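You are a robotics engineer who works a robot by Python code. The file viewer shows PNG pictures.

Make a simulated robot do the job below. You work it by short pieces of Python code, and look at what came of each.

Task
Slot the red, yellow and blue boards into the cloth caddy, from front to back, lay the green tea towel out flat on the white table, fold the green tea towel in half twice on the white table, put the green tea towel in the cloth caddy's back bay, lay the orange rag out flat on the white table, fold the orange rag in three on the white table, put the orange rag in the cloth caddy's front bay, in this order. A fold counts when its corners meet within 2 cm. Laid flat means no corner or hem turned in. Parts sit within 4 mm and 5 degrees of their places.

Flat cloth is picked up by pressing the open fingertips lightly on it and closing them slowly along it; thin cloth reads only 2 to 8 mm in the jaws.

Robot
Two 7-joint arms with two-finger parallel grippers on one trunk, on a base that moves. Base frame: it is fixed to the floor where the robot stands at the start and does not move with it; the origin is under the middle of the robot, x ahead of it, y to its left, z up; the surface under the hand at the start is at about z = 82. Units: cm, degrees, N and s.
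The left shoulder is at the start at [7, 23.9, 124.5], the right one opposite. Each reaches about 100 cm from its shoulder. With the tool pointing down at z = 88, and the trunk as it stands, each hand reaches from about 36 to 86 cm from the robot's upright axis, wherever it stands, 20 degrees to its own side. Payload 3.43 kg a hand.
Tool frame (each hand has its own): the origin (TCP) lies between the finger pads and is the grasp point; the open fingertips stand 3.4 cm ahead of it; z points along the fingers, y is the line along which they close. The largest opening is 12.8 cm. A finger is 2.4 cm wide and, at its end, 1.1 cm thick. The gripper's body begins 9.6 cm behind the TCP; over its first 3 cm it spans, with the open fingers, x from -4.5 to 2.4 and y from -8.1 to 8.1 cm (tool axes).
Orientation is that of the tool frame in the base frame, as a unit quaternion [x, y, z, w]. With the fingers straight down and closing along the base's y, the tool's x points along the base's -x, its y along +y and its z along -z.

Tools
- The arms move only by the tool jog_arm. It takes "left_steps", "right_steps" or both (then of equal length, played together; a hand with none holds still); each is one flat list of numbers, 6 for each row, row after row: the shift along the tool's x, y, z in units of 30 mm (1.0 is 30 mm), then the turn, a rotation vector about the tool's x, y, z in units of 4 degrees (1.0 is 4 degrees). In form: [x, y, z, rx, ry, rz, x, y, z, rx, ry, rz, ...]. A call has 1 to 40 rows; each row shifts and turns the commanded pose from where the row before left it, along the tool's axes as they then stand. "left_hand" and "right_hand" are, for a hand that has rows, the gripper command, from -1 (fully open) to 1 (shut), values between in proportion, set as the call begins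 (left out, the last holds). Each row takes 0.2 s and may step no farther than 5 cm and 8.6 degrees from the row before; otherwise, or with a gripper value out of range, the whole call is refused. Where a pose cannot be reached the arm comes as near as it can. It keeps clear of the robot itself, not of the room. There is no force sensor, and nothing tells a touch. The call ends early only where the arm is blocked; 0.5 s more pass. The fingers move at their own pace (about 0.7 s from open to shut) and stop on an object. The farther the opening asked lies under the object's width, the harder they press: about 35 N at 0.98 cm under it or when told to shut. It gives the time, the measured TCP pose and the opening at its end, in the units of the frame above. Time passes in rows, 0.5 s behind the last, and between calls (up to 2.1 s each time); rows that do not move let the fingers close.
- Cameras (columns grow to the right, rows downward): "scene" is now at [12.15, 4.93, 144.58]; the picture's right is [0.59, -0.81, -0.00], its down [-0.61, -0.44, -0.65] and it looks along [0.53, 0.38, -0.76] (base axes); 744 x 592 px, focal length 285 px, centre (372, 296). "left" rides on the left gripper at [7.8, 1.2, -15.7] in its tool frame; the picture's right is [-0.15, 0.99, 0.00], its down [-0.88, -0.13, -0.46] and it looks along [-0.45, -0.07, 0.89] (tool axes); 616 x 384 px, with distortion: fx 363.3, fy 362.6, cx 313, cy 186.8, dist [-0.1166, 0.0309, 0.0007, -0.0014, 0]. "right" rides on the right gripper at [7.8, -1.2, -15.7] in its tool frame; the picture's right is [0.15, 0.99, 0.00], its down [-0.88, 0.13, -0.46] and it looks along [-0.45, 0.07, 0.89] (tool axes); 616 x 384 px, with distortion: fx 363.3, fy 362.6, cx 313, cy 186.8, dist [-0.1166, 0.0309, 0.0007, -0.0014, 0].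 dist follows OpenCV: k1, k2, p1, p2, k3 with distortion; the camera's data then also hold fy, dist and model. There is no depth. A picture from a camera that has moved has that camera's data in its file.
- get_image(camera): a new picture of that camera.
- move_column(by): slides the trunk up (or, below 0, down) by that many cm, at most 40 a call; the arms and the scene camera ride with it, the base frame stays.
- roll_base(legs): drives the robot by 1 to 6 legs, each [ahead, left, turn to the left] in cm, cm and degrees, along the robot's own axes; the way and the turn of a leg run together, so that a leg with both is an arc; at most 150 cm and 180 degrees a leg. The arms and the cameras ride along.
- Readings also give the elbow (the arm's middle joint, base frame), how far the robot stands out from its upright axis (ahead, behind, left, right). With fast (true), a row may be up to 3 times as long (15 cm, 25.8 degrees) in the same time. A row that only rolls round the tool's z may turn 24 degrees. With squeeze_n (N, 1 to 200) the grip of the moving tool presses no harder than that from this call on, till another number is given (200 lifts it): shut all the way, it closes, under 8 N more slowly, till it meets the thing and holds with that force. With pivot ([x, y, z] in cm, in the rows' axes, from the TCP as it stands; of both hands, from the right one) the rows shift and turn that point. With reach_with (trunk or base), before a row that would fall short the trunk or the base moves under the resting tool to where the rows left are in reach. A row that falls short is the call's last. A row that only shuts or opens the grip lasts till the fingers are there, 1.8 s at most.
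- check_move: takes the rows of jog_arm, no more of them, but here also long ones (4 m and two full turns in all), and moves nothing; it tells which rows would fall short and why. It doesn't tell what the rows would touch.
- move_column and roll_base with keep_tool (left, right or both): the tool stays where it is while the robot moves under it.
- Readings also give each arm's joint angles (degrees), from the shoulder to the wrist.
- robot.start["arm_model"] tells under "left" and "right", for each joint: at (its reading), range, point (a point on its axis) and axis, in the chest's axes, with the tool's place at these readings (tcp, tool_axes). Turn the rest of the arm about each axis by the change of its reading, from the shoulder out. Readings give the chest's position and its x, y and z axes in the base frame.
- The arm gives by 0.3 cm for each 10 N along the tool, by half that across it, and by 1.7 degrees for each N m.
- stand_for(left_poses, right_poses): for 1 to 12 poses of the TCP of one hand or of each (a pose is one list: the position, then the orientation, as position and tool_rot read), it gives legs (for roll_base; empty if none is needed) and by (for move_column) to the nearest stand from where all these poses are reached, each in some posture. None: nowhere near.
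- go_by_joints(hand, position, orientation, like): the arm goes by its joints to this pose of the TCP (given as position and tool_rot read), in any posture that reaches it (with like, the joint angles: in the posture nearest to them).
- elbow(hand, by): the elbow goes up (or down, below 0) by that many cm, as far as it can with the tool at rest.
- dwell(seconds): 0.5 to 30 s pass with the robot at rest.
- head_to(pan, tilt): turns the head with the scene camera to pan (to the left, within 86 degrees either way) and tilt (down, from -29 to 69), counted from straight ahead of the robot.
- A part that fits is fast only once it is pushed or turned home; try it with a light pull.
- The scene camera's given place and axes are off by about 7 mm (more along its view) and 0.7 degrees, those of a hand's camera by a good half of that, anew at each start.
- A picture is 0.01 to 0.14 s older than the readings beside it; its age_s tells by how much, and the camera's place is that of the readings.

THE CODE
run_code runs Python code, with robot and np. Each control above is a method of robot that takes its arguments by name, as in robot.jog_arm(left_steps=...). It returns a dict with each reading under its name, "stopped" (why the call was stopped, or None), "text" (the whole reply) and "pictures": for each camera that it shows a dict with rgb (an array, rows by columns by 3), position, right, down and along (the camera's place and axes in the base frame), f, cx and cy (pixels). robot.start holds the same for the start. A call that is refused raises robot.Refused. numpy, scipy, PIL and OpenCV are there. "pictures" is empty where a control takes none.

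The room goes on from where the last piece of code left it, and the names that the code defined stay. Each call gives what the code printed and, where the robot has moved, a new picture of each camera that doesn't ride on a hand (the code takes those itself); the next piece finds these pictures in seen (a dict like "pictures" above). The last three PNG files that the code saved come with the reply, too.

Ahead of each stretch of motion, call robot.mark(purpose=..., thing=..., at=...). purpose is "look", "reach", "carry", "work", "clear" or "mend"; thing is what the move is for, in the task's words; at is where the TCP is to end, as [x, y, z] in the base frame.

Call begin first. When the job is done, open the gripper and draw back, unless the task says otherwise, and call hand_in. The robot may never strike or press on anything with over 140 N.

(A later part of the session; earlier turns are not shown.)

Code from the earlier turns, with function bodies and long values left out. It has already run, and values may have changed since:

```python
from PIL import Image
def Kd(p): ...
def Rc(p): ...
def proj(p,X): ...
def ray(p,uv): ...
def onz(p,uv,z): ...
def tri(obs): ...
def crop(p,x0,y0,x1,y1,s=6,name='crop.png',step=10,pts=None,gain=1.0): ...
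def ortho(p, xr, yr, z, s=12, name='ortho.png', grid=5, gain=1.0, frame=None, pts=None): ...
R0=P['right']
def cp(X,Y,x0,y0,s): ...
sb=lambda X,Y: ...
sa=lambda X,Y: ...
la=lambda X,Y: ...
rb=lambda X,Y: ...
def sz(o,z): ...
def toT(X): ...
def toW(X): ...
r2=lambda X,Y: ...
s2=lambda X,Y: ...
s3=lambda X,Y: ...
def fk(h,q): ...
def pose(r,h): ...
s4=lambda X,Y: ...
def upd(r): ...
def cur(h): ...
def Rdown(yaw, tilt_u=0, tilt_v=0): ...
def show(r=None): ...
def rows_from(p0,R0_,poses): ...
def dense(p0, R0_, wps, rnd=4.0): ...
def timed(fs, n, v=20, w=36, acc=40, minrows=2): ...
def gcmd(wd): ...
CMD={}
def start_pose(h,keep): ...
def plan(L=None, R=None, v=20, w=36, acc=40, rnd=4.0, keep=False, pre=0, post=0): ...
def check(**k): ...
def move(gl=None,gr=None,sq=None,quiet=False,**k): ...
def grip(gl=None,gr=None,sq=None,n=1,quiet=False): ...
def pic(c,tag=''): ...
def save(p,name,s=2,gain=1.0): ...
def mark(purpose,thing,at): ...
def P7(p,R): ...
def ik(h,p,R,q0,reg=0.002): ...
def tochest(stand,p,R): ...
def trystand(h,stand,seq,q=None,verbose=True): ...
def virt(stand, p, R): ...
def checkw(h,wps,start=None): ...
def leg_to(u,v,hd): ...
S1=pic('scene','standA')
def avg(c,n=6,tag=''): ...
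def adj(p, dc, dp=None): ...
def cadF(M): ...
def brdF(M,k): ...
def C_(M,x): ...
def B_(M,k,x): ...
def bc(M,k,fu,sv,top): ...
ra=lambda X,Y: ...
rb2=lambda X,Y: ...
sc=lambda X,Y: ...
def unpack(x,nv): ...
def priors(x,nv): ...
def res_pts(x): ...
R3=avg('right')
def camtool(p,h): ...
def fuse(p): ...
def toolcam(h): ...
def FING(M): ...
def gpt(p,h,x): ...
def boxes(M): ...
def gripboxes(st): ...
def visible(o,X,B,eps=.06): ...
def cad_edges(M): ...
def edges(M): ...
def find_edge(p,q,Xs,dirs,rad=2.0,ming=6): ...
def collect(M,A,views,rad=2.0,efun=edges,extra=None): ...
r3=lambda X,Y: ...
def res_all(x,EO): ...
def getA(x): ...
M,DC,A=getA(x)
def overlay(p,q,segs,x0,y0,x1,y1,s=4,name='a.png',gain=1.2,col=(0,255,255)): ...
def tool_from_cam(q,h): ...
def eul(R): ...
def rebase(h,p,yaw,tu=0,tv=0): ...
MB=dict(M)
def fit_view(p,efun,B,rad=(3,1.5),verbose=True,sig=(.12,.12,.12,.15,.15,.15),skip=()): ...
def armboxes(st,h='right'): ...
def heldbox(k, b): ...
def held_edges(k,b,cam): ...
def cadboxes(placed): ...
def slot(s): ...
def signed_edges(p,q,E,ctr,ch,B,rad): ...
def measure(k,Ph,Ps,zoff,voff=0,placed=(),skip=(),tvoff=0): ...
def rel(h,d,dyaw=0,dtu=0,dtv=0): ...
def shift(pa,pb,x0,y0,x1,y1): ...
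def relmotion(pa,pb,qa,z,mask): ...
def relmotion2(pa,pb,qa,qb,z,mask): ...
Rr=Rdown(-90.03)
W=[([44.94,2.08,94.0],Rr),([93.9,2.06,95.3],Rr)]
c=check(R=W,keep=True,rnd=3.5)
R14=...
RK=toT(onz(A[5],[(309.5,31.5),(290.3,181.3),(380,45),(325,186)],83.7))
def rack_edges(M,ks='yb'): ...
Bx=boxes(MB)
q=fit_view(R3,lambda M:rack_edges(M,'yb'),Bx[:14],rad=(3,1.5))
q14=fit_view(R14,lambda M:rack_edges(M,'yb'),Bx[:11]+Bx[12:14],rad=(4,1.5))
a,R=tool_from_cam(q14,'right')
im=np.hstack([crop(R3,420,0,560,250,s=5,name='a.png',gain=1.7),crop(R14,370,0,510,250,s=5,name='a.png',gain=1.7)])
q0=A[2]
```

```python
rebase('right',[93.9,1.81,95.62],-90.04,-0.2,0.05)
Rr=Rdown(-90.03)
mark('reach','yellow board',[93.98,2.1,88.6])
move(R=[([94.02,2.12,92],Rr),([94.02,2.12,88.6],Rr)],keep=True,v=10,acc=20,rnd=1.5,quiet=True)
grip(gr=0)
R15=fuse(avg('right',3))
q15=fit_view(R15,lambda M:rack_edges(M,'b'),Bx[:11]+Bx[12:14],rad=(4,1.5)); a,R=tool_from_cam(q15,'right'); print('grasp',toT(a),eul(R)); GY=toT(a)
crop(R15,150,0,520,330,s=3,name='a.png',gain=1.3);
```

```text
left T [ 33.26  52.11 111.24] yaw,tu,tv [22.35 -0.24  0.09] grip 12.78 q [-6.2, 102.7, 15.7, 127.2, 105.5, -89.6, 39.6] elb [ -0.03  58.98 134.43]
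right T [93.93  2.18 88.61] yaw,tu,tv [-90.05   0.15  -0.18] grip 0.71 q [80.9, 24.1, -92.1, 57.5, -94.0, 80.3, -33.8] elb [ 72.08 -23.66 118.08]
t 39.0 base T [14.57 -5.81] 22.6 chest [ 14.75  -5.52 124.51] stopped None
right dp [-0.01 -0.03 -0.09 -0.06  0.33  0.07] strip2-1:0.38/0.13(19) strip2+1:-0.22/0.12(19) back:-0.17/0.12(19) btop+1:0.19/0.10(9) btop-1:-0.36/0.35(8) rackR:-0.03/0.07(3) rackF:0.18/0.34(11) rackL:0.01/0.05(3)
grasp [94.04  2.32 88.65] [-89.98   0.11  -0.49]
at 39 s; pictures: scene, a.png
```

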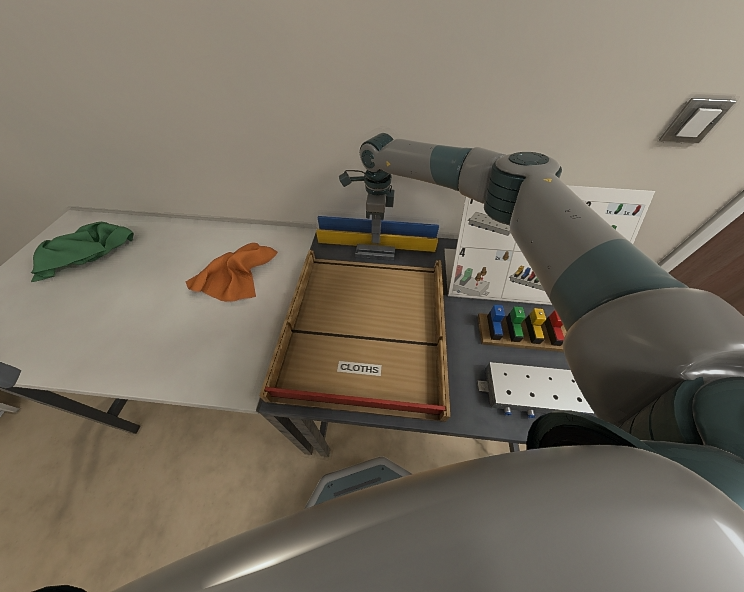

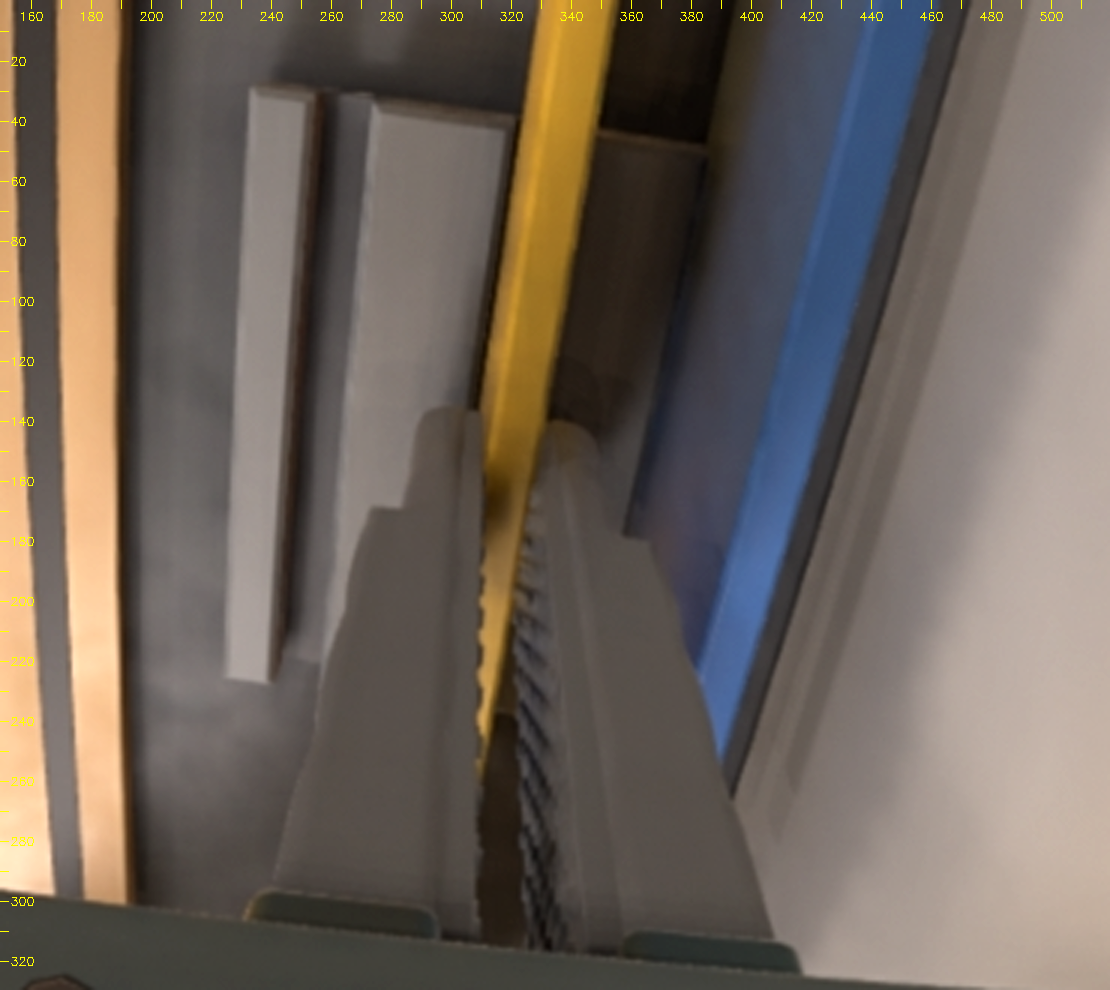

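```python
print(slot(MB['s2']),slot(MB['s3']))
rebase('right',[94.0,2.25,88.63],-90.02,0.1,-0.2)
Rr=Rdown(-90.06,0.1,0)
mark('carry','yellow board',[60.9,2.3,92.9])
W=[([93.95,2.25,95.5],Rr),([60.95,2.33,95.5],Rr),([60.95,2.33,92.95],Rr)]
c=check(R=W,keep=True,rnd=3.0)
if 'every row' in c['text']:
    move(R=W,keep=True,rnd=3.0,v=20,acc=30)
    R16=fuse(avg('right',4));S16=avg('scene',4)
    PL=[heldbox('r',np.r_[slot(0),MB['psi'],0,0])]
    b,qs,qh=measure('y',R16,S16,6.13,-0.2,placed=PL,skip=('strip0-1','strip0+1'))
    save(R16,'a.png',2.0,1.2); overlay(S16,qs,list(held_edges('y',b,'scene').values())+list(cad_edges(MB).values()),260,290,465,370,s=7,name='b.png')
```

```text
[60.91  2.13 82.6 ] [84.95  2.1  82.6 ]
13 rows: every row is in reach
left T [ 33.26  52.11 111.25] yaw,tu,tv [22.35 -0.13  0.1 ] grip 12.78 q [-6.1, 103.0, 15.9, 126.9, 106.0, -89.8, 39.5] elb [ -0.15  59.07 134.42]
right T [60.76  2.54 92.82] yaw,tu,tv [-90.04   0.07  -0.09] grip 0.72 q [83.9, 31.5, -96.1, 124.9, -99.8, 85.3, 26.5] elb [ 72.77 -29.2  119.83]
t 42.5 base T [14.57 -5.81] 22.6 chest [ 14.64  -5.71 124.29] stopped None
scene dp [ 0.03  0.01  0.02  0.01 -0.03 -0.04] strip1-1:-0.00/0.13(35) strip1+1:-0.02/0.14(35) wall-1:-0.05/0.14(37) labv-1:0.13/0.11(3) wall+1:-0.05/0.19(25) labv+1:0.09/0.07(3) lu0:-0.01/0.13(9) lu1:-0.01/0.16(9)
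right dp [ 0.08 -0.01  0.04  0.07 -0.07  0.08] strip1-1:0.12/0.06(6) strip2-1:-0.10/0.03(17) strip2+1:-0.03/0.03(15) back:0.13/0.04(13) labv-1:-0.04/0.01(3) labv+1:0.07/0.05(3) lu0:-0.01/0.08(9) lu1:-0.10/0.11(9)
tool from cam [60.92  2.53 92.81] [-90.16   0.14  -0.01]
prior [60.92  2.34 86.68 -0.16  0.14 -0.01]
   scene top+ 26 -0.06/0.49;   scene bot- 40 0.28/0.48;   scene end-1 3 0.43/0.24;   scene end+1 4 0.10/0.11;   right top+ 7 0.08/0.20;   right bot- 8 -1.52/0.20;
board [60.86  2.37 87.05 -0.34  0.33 -0.04] sd [0.03 0.04 0.05 0.14 0.18 0.24]
at 42 s; pictures: scene, a.png, b.png
```

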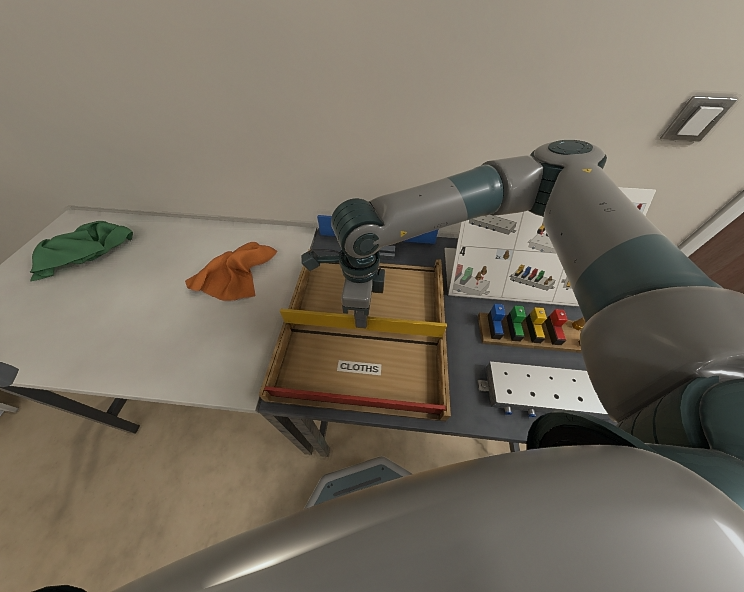

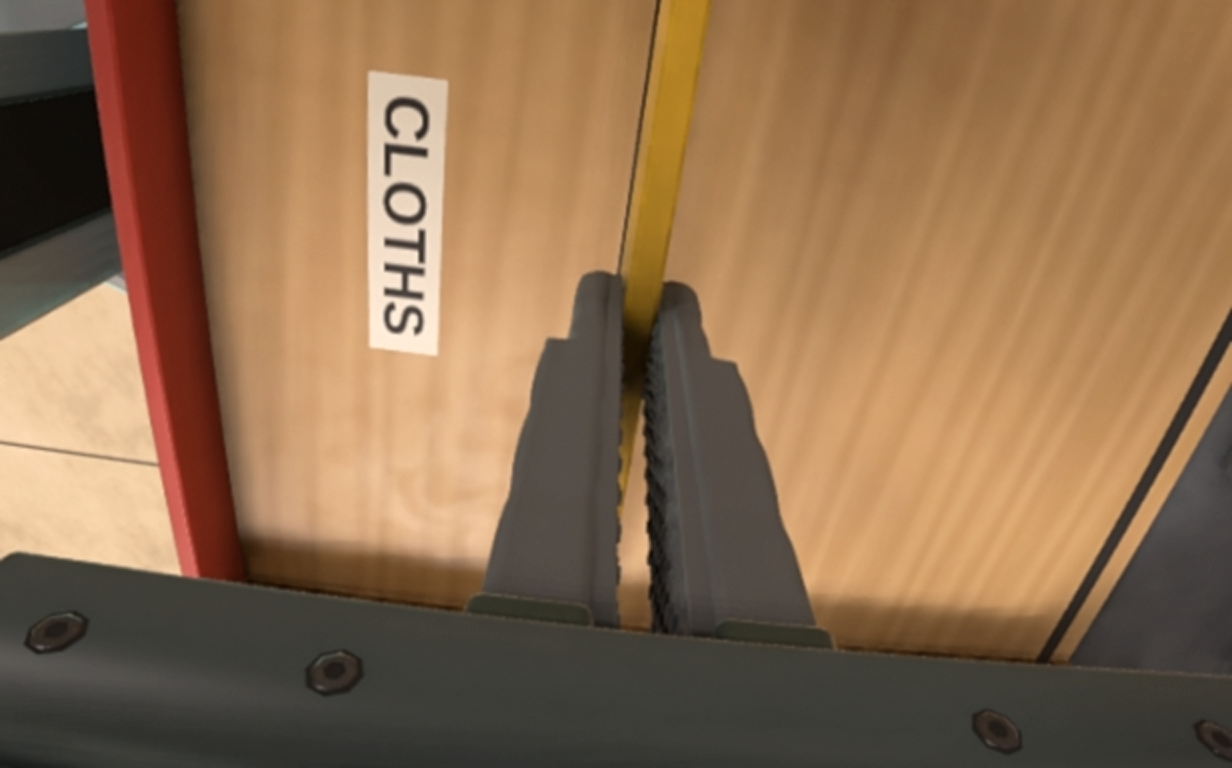

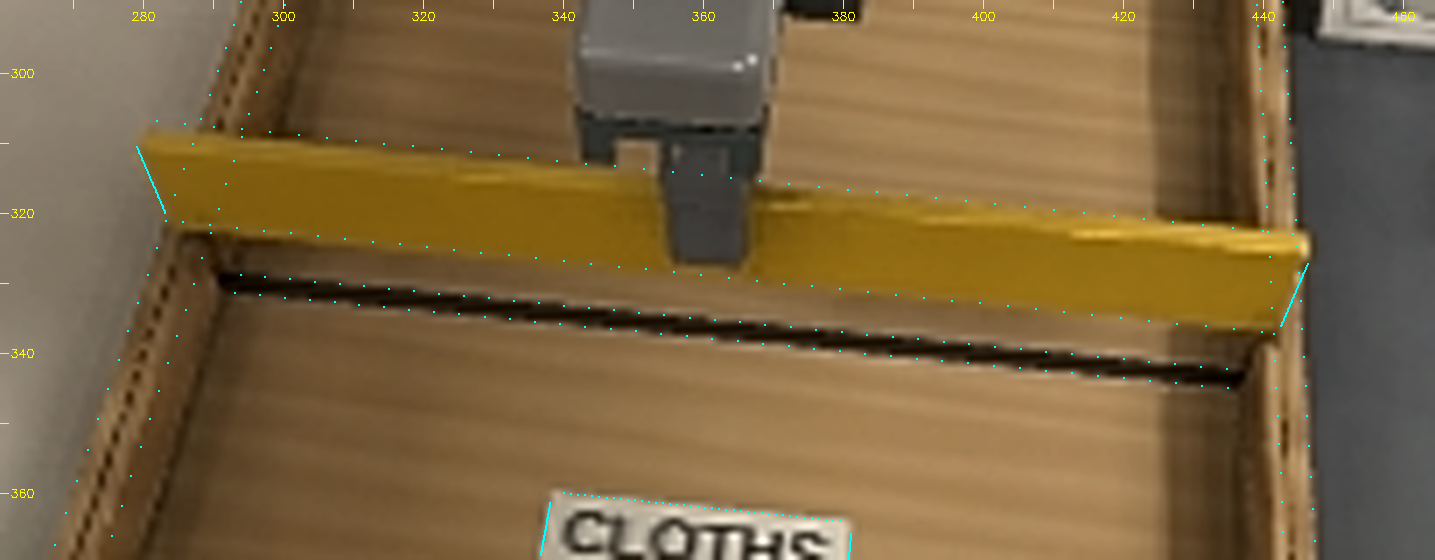

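```python
mark('carry','yellow board',[60.9,2.3,88.7])
move(R=[rel('right',[-.01,-.22,-.25],.1),rel('right',[-.01,-.22,-1.55],.1)],keep=True,v=2,acc=6,rnd=0.1)
R17=fuse(avg('right',3));S17=avg('scene',4)
b,qs,qh=measure('y',R17,S17,6.13,-0.2,placed=PL,skip=('strip0-1','strip0+1'))
print('ends',shift(S16,S17,275,304,292,322),shift(S16,S17,435,318,450,336))
crop(S17,260,290,465,370,s=7,name='b.png',gain=1.3);
```

```text
left T [ 33.28  52.12 111.24] yaw,tu,tv [22.35 -0.24  0.09] grip 12.78 q [-6.1, 103.0, 15.9, 126.9, 106.0, -89.7, 39.5] elb [ -0.15  59.07 134.42]
right T [60.79  2.27 91.33] yaw,tu,tv [-90.04   0.07  -0.09] grip 0.72 q [82.4, 31.8, -96.9, 124.6, -101.7, 84.6, 26.1] elb [ 72.38 -29.73 118.92]
t 43.9 base T [14.57 -5.81] 22.6 chest [ 14.66  -5.7  124.29] stopped None
scene dp [ 0.02  0.01  0.01  0.01 -0.03 -0.04] strip1-1:-0.02/0.13(35) strip1+1:0.03/0.14(31) wall-1:-0.05/0.13(35) labv-1:0.15/0.09(3) wall+1:-0.06/0.21(26) labv+1:0.11/0.10(3) lu0:-0.02/0.16(9) lu1:-0.04/0.15(9)
right dp [ 0.11  0.02  0.09  0.07 -0.03  0.03] strip2-1:-0.10/0.05(13) strip2+1:-0.03/0.02(12) back:0.15/0.09(10) labv-1:0.05/0.01(3) labv+1:-0.01/0.07(3) lu0:0.06/0.11(9) lu1:-0.00/0.09(9)
tool from cam [60.98  2.25 91.33] [-90.14   0.12  -0.01]
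prior [60.98  2.06 85.2  -0.14  0.12 -0.01]
   scene top+ 19 -0.02/0.55;   scene bot- 41 -0.20/0.12;   scene end-1 4 -0.05/0.27;   scene end+1 2 0.36/0.54;   right top+ 6 -2.20/0.15;   right bot- 8 -0.09/0.08;
board [60.87  2.22 84.9  -0.08  0.05  0.36] sd [0.02 0.04 0.05 0.14 0.18 0.26]
ends (array([0.45, 3.22]), 0.949) (array([0.02, 3.28]), 0.985)
at 44 s; pictures: scene, b.png
```

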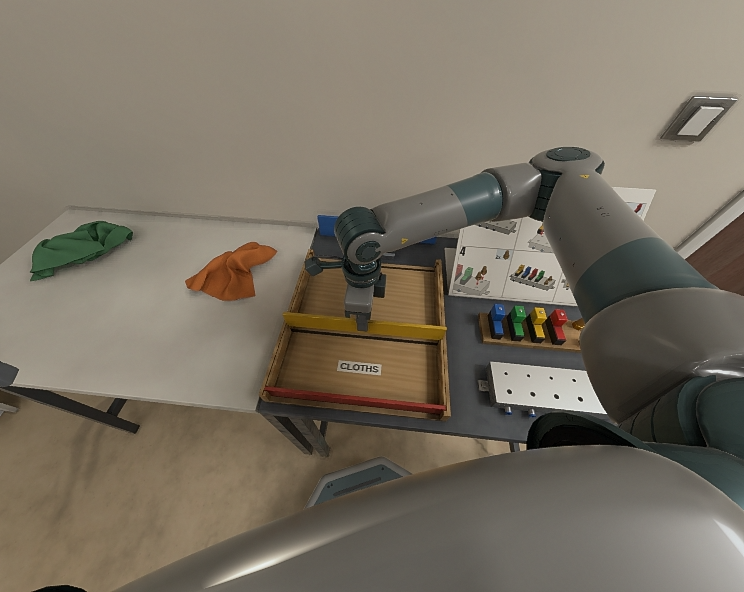

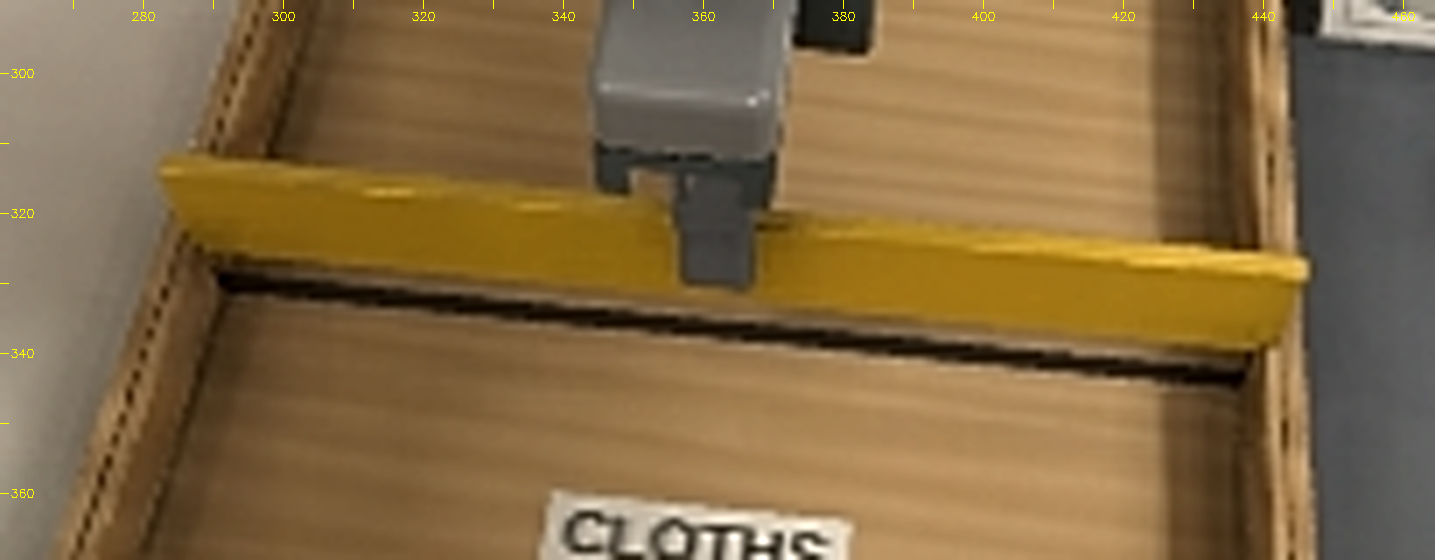

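```python
mark('work','yellow board',[60.9,2.3,88.7])
move(R=[rel('right',[-.03,0,-2.6-.8])],keep=True,v=3,acc=6)
R18=fuse(avg('right',3));S18=avg('scene',4)
b,qs,qh=measure('y',R18,S18,6.13,-0.2,placed=PL,skip=('strip0-1','strip0+1','strip1-1','strip1+1'))
crop(S18,260,290,465,370,s=7,name='b.png',gain=1.3);
```

```text
left T [ 33.19  52.27 111.39] yaw,tu,tv [22.35 -0.23 -0.03] grip 12.78 q [-6.4, 103.1, 15.9, 126.9, 106.0, -89.5, 39.4] elb [  0.01  59.36 134.62]
right T [60.86  2.29 88.74] yaw,tu,tv [-90.04   0.16  -0.01] grip 0.72 q [79.7, 31.5, -98.2, 122.9, -104.9, 83.3, 25.2] elb [ 72.1  -29.66 116.82]
t 46.0 base T [14.57 -5.81] 22.5 chest [ 14.5   -5.81 124.26] stopped None
scene dp [ 0.   -0.02  0.01  0.   -0.01 -0.  ] wall-1:-0.02/0.15(34) labv-1:0.06/0.12(3) wall+1:-0.06/0.20(26) labv+1:0.18/0.12(3) lu0:-0.01/0.19(9) lu1:0.05/0.16(9)
right dp [ 0.09 -0.03  0.12  0.05  0.08  0.02] strip2-1:-0.09/0.06(8) strip2+1:-0.06/0.04(6) back:0.14/0.06(5) labv-1:0.03/0.05(3) labv+1:-0.02/0.02(3) lu0:0.02/0.09(9) lu1:0.02/0.07(9)
tool from cam [60.98  2.34 88.69] [-90.08   0.19  -0.05]
prior [60.99  2.16 82.56 -0.08  0.19 -0.05]
   scene top+ 21 0.18/0.31;   scene bot- 39 -0.02/0.25;   scene end-1 4 -1.12/0.71;   scene end+1 4 -0.11/0.69;   right top+ 3 -1.13/0.17;   right bot- 9 -0.04/0.16;
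board [60.92  2.36 82.31  0.19  0.07 -0.05] sd [0.02 0.04 0.05 0.14 0.18 0.25]
at 46 s; pictures: scene, b.png
```

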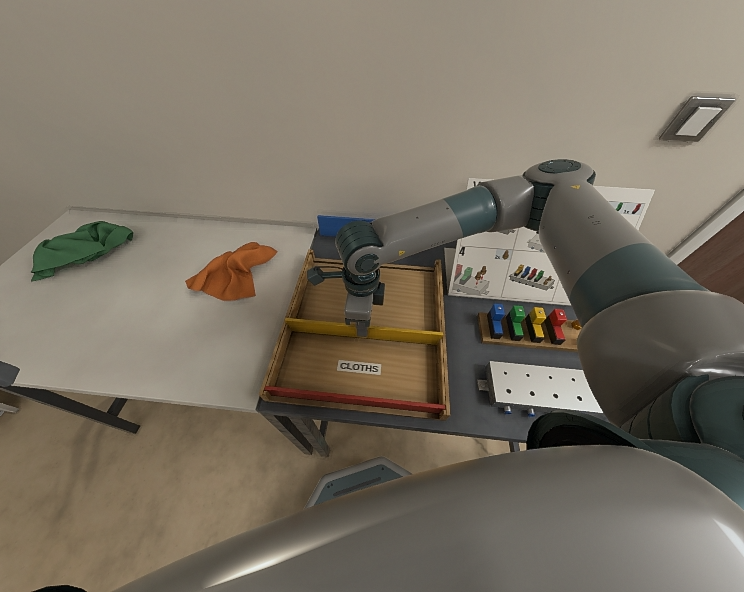

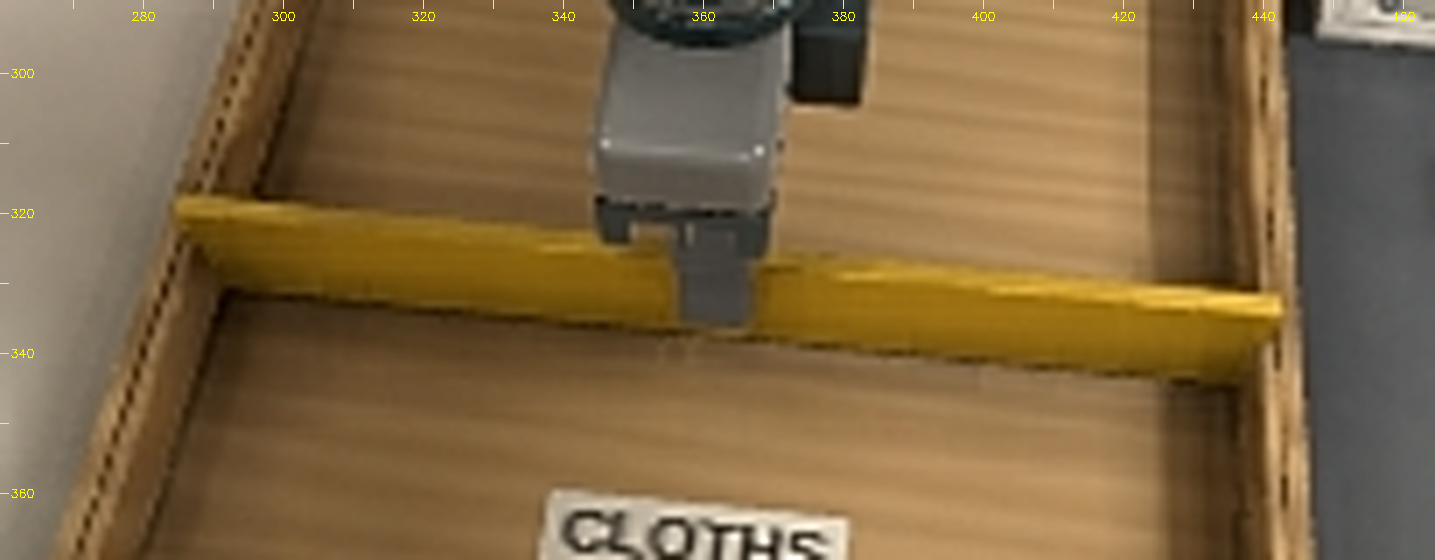

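```python
mark('clear','yellow board',[60.9,2.3,94])
move(R=[rel('right',[0,0,.76])],keep=True,v=6,acc=20,gr=3.4,post=1,quiet=True)
rebase('right',[60.95,2.32,88.7],-90.08,0.15,0)
Rb_=Rdown(-90.03,0,-6)
mark('reach','blue board',[96.0,2.1,95.6])
W=[([60.95,2.32,95.3],Rdown(-90.05)),([96.0,2.2,95.6],Rb_)]
c=check(R=W,keep=True,rnd=3.0)
if 'every row' in c['text']:
    move(R=W,keep=True,rnd=3.0,v=20,acc=30)
    R19=fuse(avg('right',4));S19=avg('scene',4)
    q19=fit_view(R19,lambda M:rack_edges(M,'b'),Bx[:11]+Bx[13:14],rad=(4,1.5),skip=('strip1-1','strip1+1')); a,R=tool_from_cam(q19,'right'); print(toT(a),eul(R))
    save(R19,'a.png',2.2,1.3)
```

```text
13 rows: every row is in reach
left T [ 33.28  52.29 111.32] yaw,tu,tv [22.35 -0.24  0.09] grip 12.78 q [-6.5, 102.2, 15.3, 127.5, 104.8, -89.3, 39.8] elb [  0.03  59.21 134.56]
right T [96.07  2.15 95.61] yaw,tu,tv [-90.13   0.31  -5.88] grip 3.44 q [86.0, 25.9, -91.9, 61.6, -96.4, 81.7, -31.3] elb [ 72.92 -24.96 122.26]
t 50.5 base T [14.57 -5.81] 22.6 chest [ 14.78  -5.73 125.19] stopped None
right dp [ 0.14 -0.04 -0.01  0.05 -0.02 -0.11] strip2-1:0.21/0.12(24) strip2+1:-0.12/0.12(23) back:-0.12/0.10(21) btop+1:0.75/0.25(20) btop-1:-0.26/0.24(20) rackR:-0.22/0.02(3) rackF:0.07/0.25(11) rackL:0.11/0.05(3)
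[96.22  2.17 95.6 ] [-90.04   0.26  -5.83]
at 50 s; pictures: scene, a.png
```

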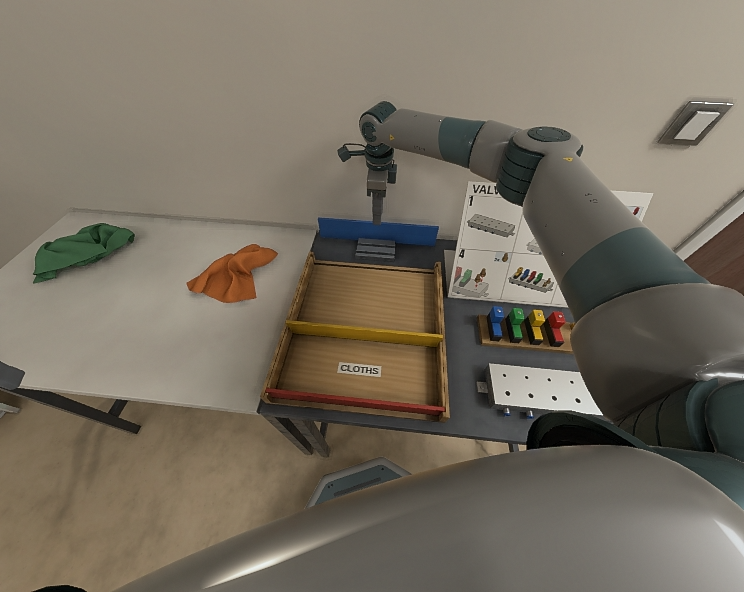

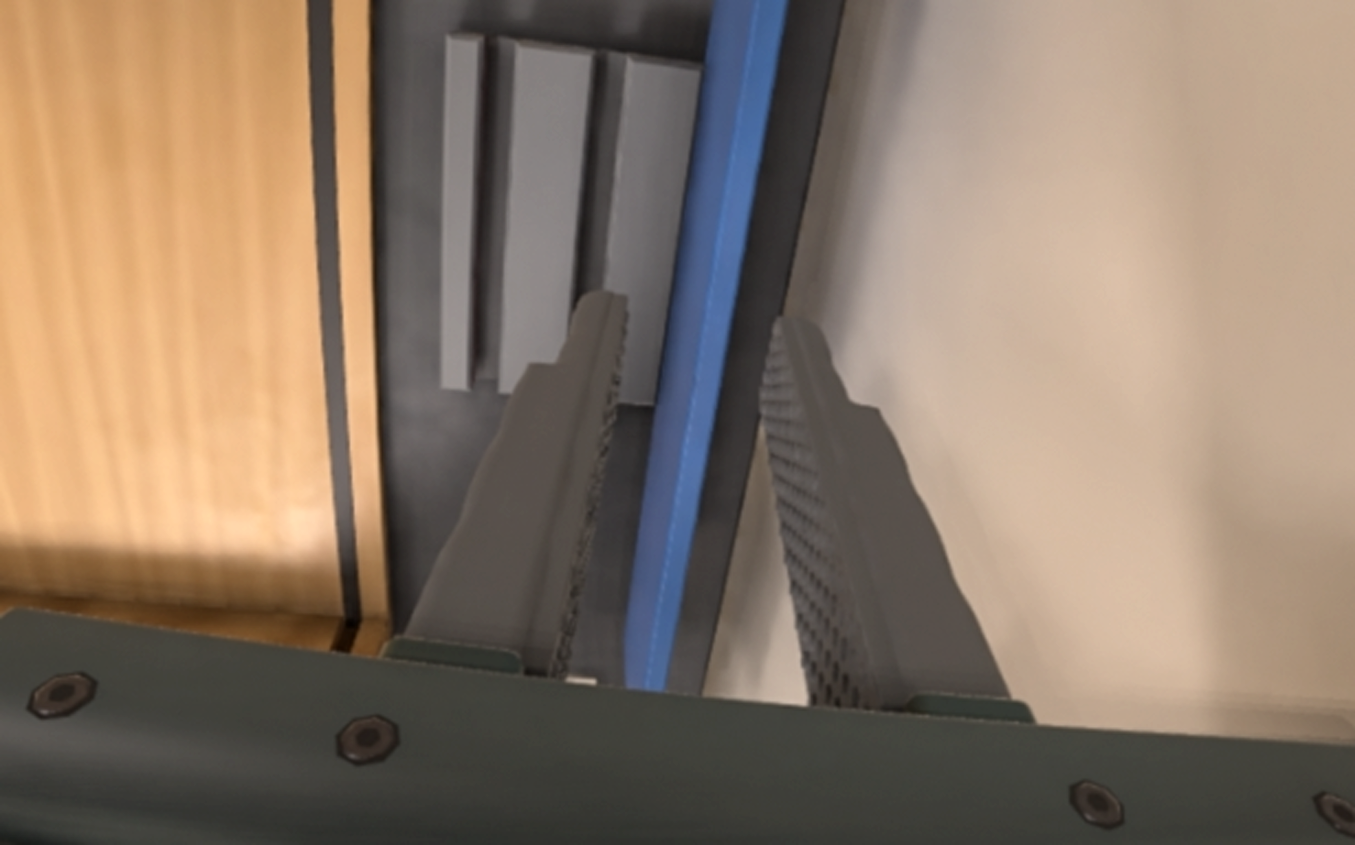

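```python
rebase('right',[96.2,2.16,95.6],-90.06,0.26,-5.86)
mark('reach','blue board',[96.5,2.08,91.05])
move(R=[([96.52,2.06,91.05],Rdown(-90.03,0.1,-6))],keep=True,v=8,acc=16,quiet=True)
grip(gr=0,sq=12)
R20=fuse(avg('right',3)); S20=avg('scene',3)
q20=fit_view(R20,lambda M:rack_edges(M,''),Bx[:11]+Bx[13:14],rad=(4,1.5),skip=('strip1-1','strip1+1')); a,R=tool_from_cam(q20,'right'); print('grasp',toT(a),eul(R))
save(R20,'a.png',2.0,1.3);crop(S20,300,150,460,275,s=7,name='b.png',gain=1.3);
```

```text
left T [ 33.29  52.29 111.32] yaw,tu,tv [22.35 -0.13  0.1 ] grip 12.78 q [-6.5, 102.3, 15.3, 127.5, 104.8, -89.3, 39.8] elb [  0.03  59.21 134.56]
right T [96.2   2.06 91.07] yaw,tu,tv [-90.02  -0.2   -6.17] grip 0.78 q [82.7, 24.8, -92.8, 59.1, -98.2, 78.2, -32.0] elb [ 72.67 -24.03 119.79]
t 54.3 base T [14.57 -5.81] 22.6 chest [ 14.79  -5.74 125.19] stopped None
right dp [ 0.06 -0.02  0.02 -0.04  0.27  0.01] strip2-1:0.37/0.10(20) strip2+1:-0.21/0.11(20) back:-0.14/0.11(20) rackR:0.04/0.08(3) rackF:0.19/0.38(11) rackL:-0.00/0.08(3)
grasp [96.46  2.1  91.13] [-89.95  -0.22  -6.41]
at 54 s; pictures: scene, a.png, b.png
```

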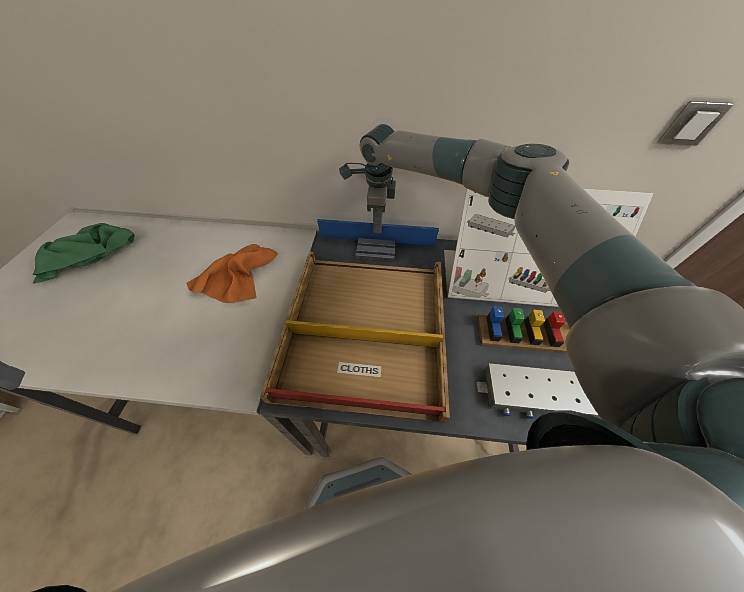

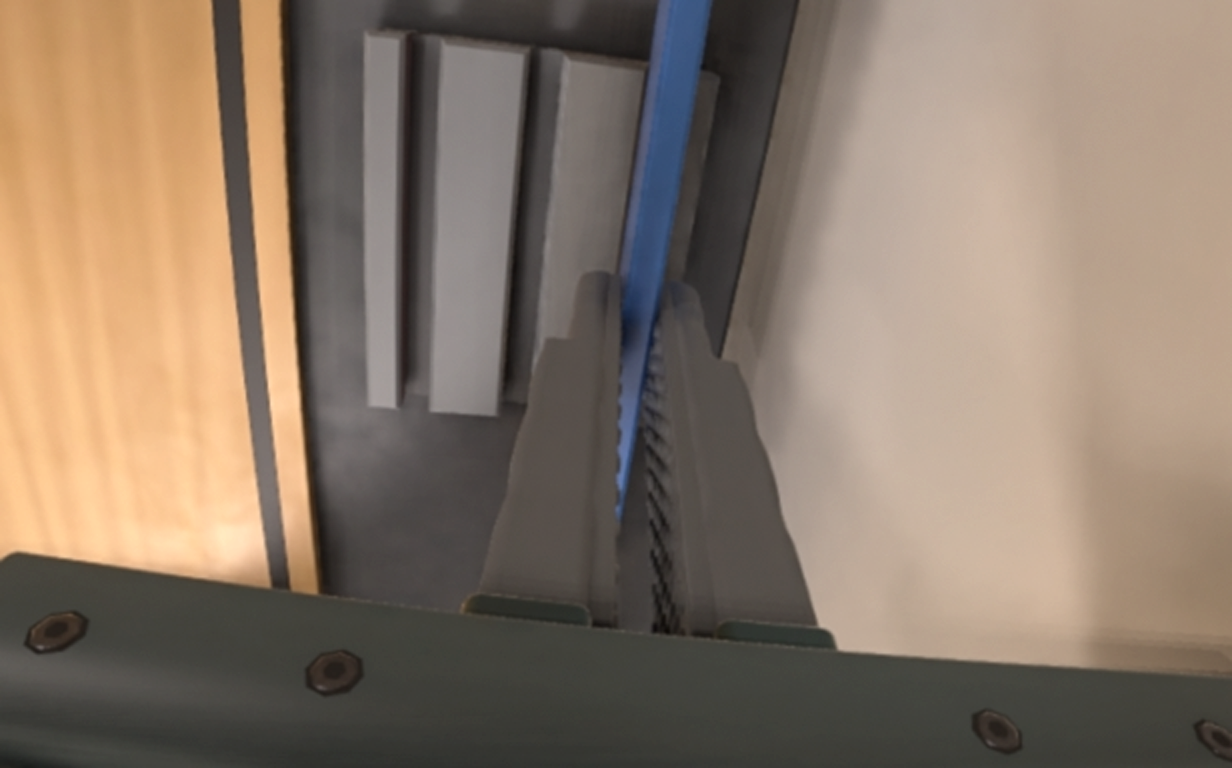

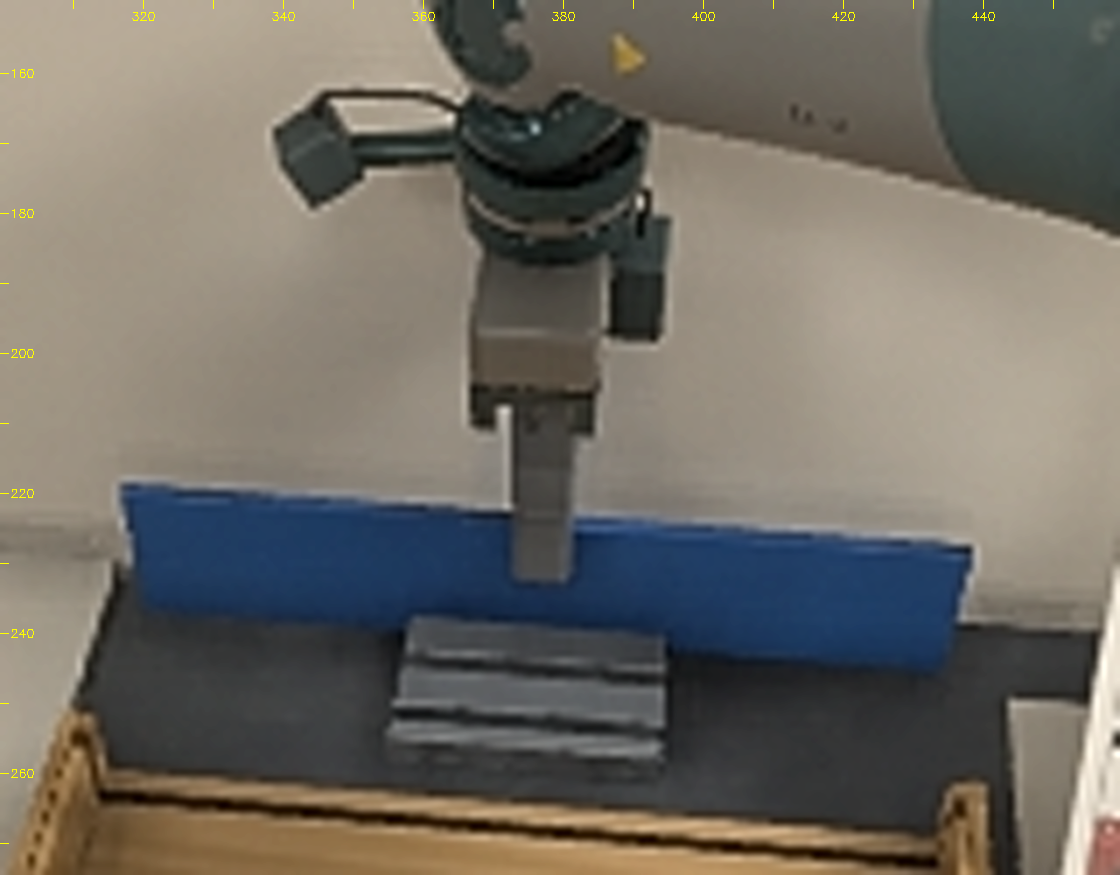

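```python
rebase('right',[96.42,2.08,91.1],-90.0,-0.15,-6.2)
Rr=Rdown(-90.06,-0.15,0)
mark('carry','blue board',[84.95,2.1,95.35])
W=[([95.8,2.08,96.8],Rdown(-90.03,-0.15,-6.2)),([84.95,2.1,97.2],Rr),([84.95,2.1,95.4],Rr)]
c=check(R=W,keep=True,rnd=2.2)
if 'every row' in c['text']:
    move(R=W,keep=True,rnd=2.2,v=12,acc=20,gr=0,sq=200)
    R21=fuse(avg('right',4));S21=avg('scene',4)
    PL=PL[:1]+[heldbox('y',np.r_[slot(MB['s2']),MB['psi'],0,0])]
    b,qs,qh=measure('b',R21,S21,8.6,0,placed=PL,skip=('strip0-1','strip0+1','strip1-1','strip1+1'))
    save(R21,'a.png',2.0,1.2); overlay(S21,qs,list(held_edges('b',b,'scene').values())+list(cad_edges(MB).values()),285,215,460,290,s=8,name='b.png')
```

```text
7 rows: every row is in reach
left T [ 33.28  52.3  111.31] yaw,tu,tv [22.35 -0.13  0.1 ] grip 12.78 q [-6.5, 102.3, 15.3, 127.4, 104.8, -89.3, 39.7] elb [  0.03  59.21 134.56]
right T [84.7   2.03 95.35] yaw,tu,tv [-90.13  -0.06   0.25] grip 0.78 q [85.0, 32.2, -91.1, 84.5, -93.9, 85.8, -15.2] elb [ 72.32 -29.62 121.79]
t 57.0 base T [14.57 -5.81] 22.6 chest [ 14.76  -5.74 125.18] stopped None
scene dp [ 0.01  0.    0.    0.01 -0.02 -0.02] strip2-1:-0.02/0.11(35) strip2+1:-0.02/0.09(29) back:0.04/0.16(35) wall-1:-0.03/0.14(42) labv-1:0.10/0.12(3) wall+1:-0.01/0.21(36) labv+1:-0.04/0.09(3) lu0:-0.04/0.17(9) lu1:0.07/0.15(9)
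right dp [ 0.05  0.01 -0.   -0.    0.03  0.02] back:-0.07/0.20(9)
tool from cam [84.89  2.12 95.39] [-90.1   -0.13   0.15]
prior [84.87  2.1  86.79 -0.1  -0.13  0.15]
   scene top+ 37 -0.06/0.49;   scene bot- 43 0.26/0.37;   scene end-1 4 -0.54/0.19;   scene end+1 7 -0.07/0.14;   right bot- 9 -0.34/0.22;
board [84.77  1.85 87.32  0.23 -0.26  0.13] sd [0.03 0.04 0.05 0.18 0.16 0.27]
at 57 s; pictures: scene, a.png, b.png
```

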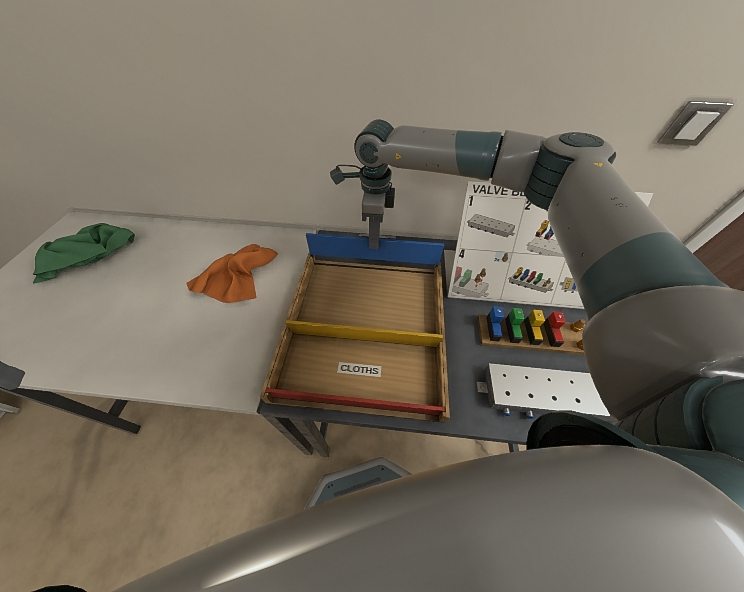

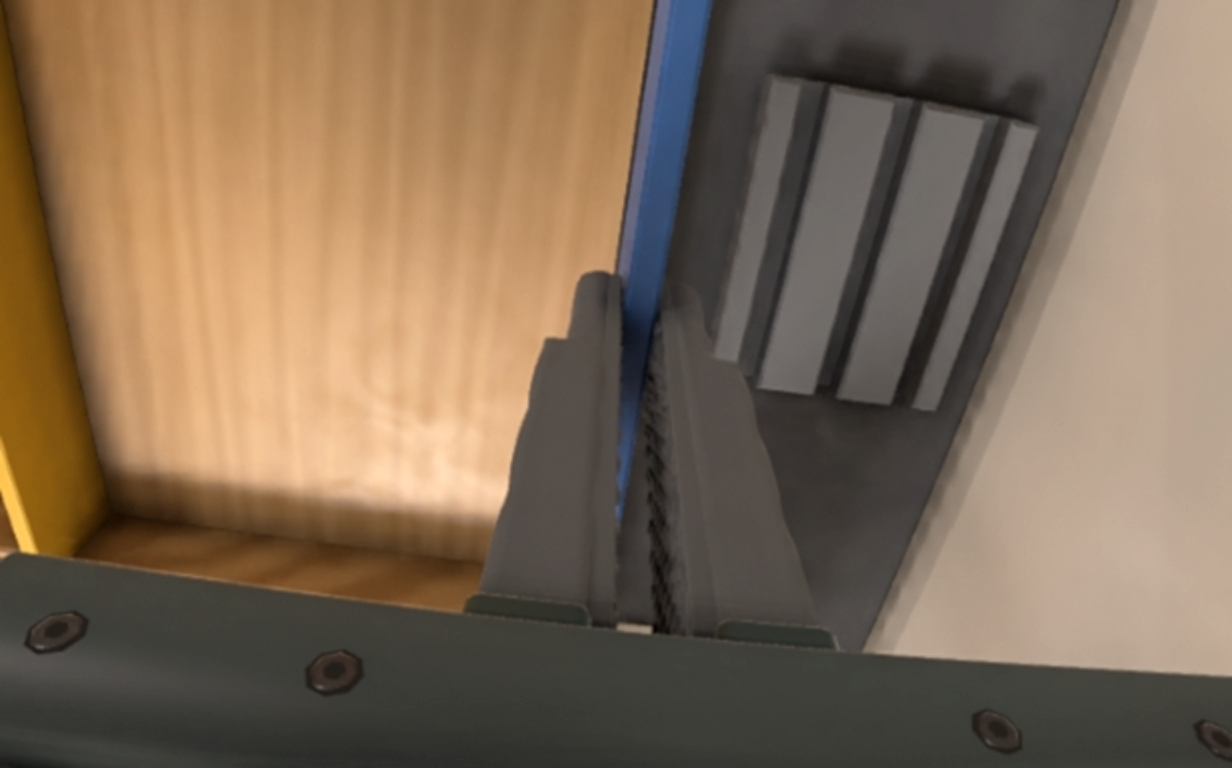

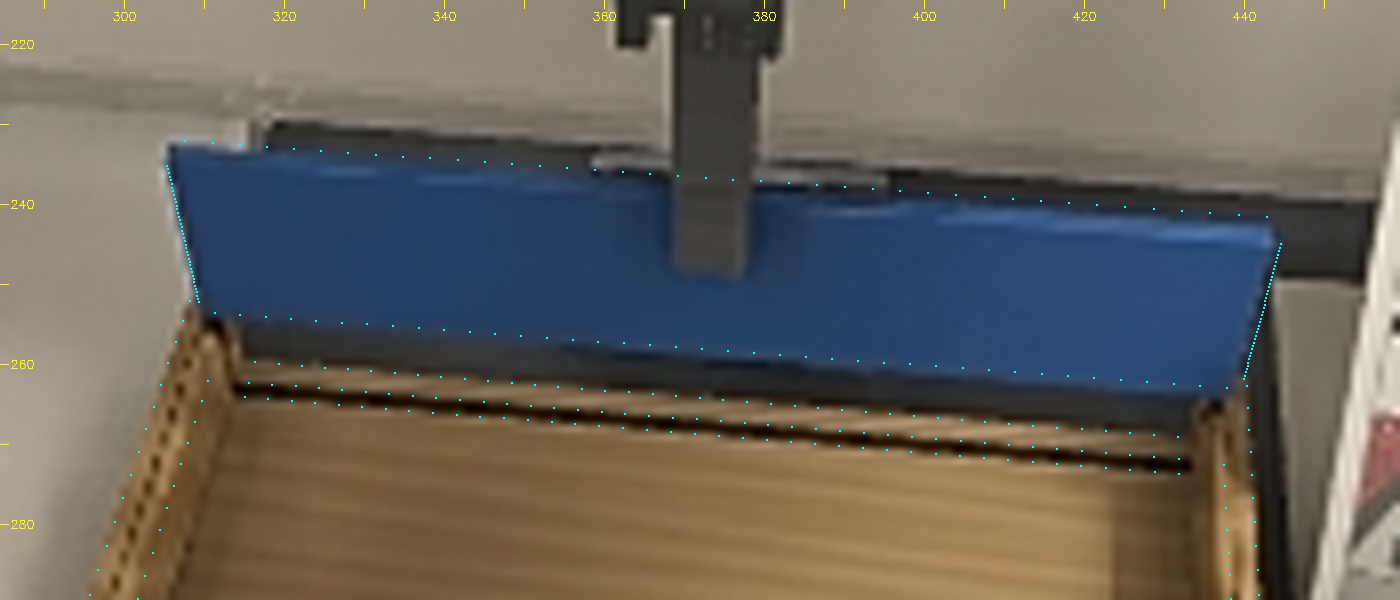

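```python
def rack2(M):
    E=rack_edges(M,'')
    return E
q21=fit_view(R21,rack2,Bx[:11]+[heldbox('b',np.array([84.95,2.1,86.8,0,0,0]))],rad=(3,1.5),skip=('strip1-1','strip1+1','back')); a,R=tool_from_cam(q21,'right'); print('tool',toT(a),eul(R))
# rack corners in three pictures
for nm,q_,pts in(('R19',q19,[(446,37,2.2),(441,387,2.2),(499,392,2.2),(591,54,2.2)]),('R20',q20,[(365,34,2),(367,405,2),(430,410,2),(528,52,2)]),('R21',q21,[(772,78,2),(757,387,2),(894,99,2),(813,393,2)])):
    print(nm,toT(onz(q_,[(X/s-.5,Y/s-.5) for X,Y,s in pts],83.7))[:,:2].ravel())
b=np.r_[toT(a+R@[0,0,8.6]),eul(R)+[90,0,0]]; print(b)
Rb,tb,lo,hi=heldbox('b',b); f=lambda x:np.array(x,float)@Rb.T+tb
segs=[f([[-.41,-3,0],[-.41,9,0]]),f([[-.41,-3,7.2],[-.41,9,7.2]]),f([[.41,-3,7.2],[.41,9,7.2]]),cad_edges(MB)['strip2-1']]
overlay(R21,q21,segs,295,0,375,150,s=8,name='a.png',gain=1.3)
g=R21['rgb'].astype(float)
for row in (20,60,100,125):
    pr=[proj(q21,np.linspace(a_,b_,200)) for a_,b_ in segs]; xs=[np.interp(row,p_[::-1,1],p_[::-1,0]) for p_ in pr]
    x0=int(xs[3])-4; print(row,np.round(xs,2),x0,g[row,x0:x0+12,0].astype(int),g[row,x0:x0+12,2].astype(int))
```

```text
right dp [ 0.16  0.2  -0.23 -0.05  0.08 -0.03] strip2-1:-0.02/0.07(9) rackF:0.01/0.20(8) rackL:0.01/0.06(3)
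tool [85.02  2.07 95.69] [-90.04  -0.17   0.13]
R19 [89.    8.02 89.03 -3.72 91.1  -3.72 93.34  8.05]
R20 [89.04  8.03 89.   -3.7  91.11 -3.72 93.45  8.08]
R21 [88.98  8.08 91.1  -3.89 93.41  8.12 93.5  -3.83]
[85.    2.04 87.09 -0.04 -0.17  0.13]
20 [325.58 331.58 352.01 323.34] 319 [138 138 137 134 110  62  54  76  88  88  87  86] [ 66  67  69  72  63  37  51  88 105 108 109 112]
60 [319.66 325.43 345.07 317.49] 313 [147 147 149 145 122  78  57  76  84  86  86  84] [ 74  74  77  79  70  47  50  86 103 108 110 111]
100 [313.76 319.29 338.1  311.66] 307 [157 158 156 156 143  86  58  78  87  86  84  83] [ 83  83  83  87  86  51  48  85 101 103 103 104]
125 [310.08 315.45 333.72 308.03] 304 [164 162 162 152 112  74  76  87  86  84  80  73] [ 88  87  90  90  68  53  75  96 100  99  98  99]
at 57 s; pictures: a.png
```

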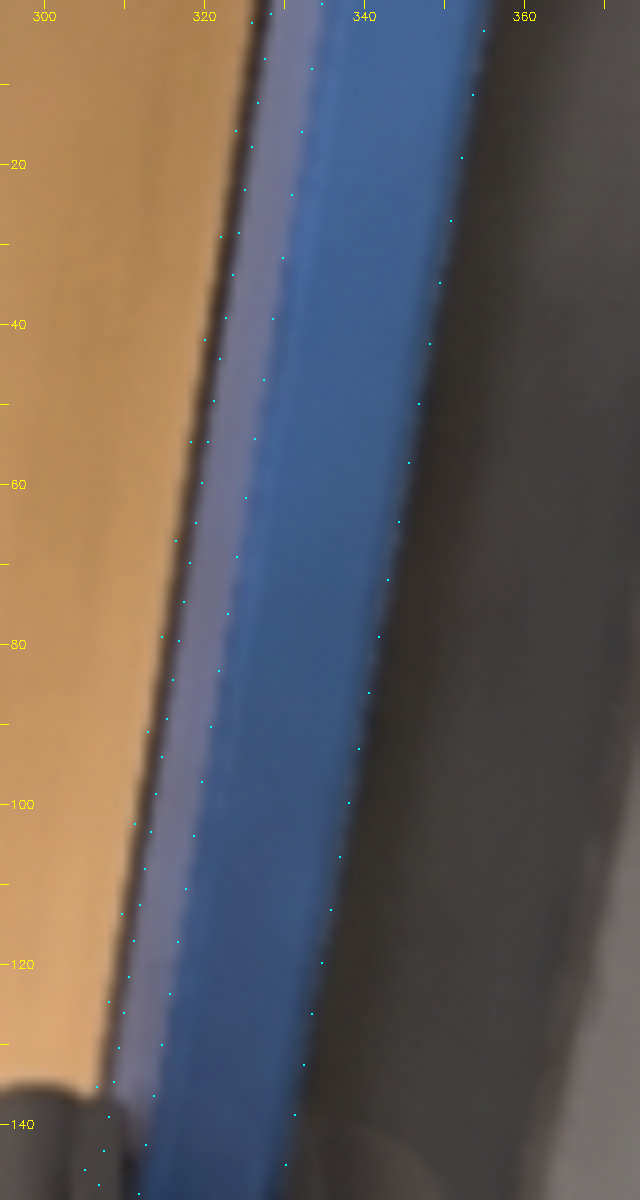

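```python
mark('carry','blue board',[84.95,2.1,91.2])
move(R=[rel('right',[-.05,.04,-.4]),rel('right',[-.05,.04,-1.8])],keep=True,v=2,acc=6,rnd=0.1)
R22=fuse(avg('right',3));S22=avg('scene',4)
q22=fit_view(R22,rack2,Bx[:11]+[heldbox('b',np.array([84.95,2.1,85.1,0,0,0]))],rad=(3,1.5),skip=('strip1-1','strip1+1','back')); a,R=tool_from_cam(q22,'right'); print('tool',toT(a),eul(R))
print('ends',shift(S21,S22,301,228,314,245),shift(S21,S22,432,238,448,255))
crop(S22,285,215,460,290,s=8,name='b.png',gain=1.3);
```

```text
left T [ 33.28  52.31 111.31] yaw,tu,tv [22.35 -0.24  0.09] grip 12.78 q [-6.5, 102.2, 15.3, 127.4, 104.8, -89.3, 39.7] elb [  0.03  59.21 134.56]
right T [84.68  2.09 93.7 ] yaw,tu,tv [-90.13  -0.09  -0.07] grip 0.78 q [83.7, 32.1, -91.5, 84.4, -95.1, 84.4, -15.1] elb [ 72.54 -29.42 121.09]
t 58.6 base T [14.57 -5.81] 22.6 chest [ 14.78  -5.74 125.18] stopped None
right dp [ 0.   -0.02 -0.01  0.02  0.01 -0.01] rackL:-0.03/0.08(3)
tool [84.68  2.12 93.72] [-90.08  -0.08  -0.11]
ends (array([0.62, 5.08]), 0.969) (array([0.12, 0.1 ]), 0.736)
at 59 s; pictures: scene, b.png
```

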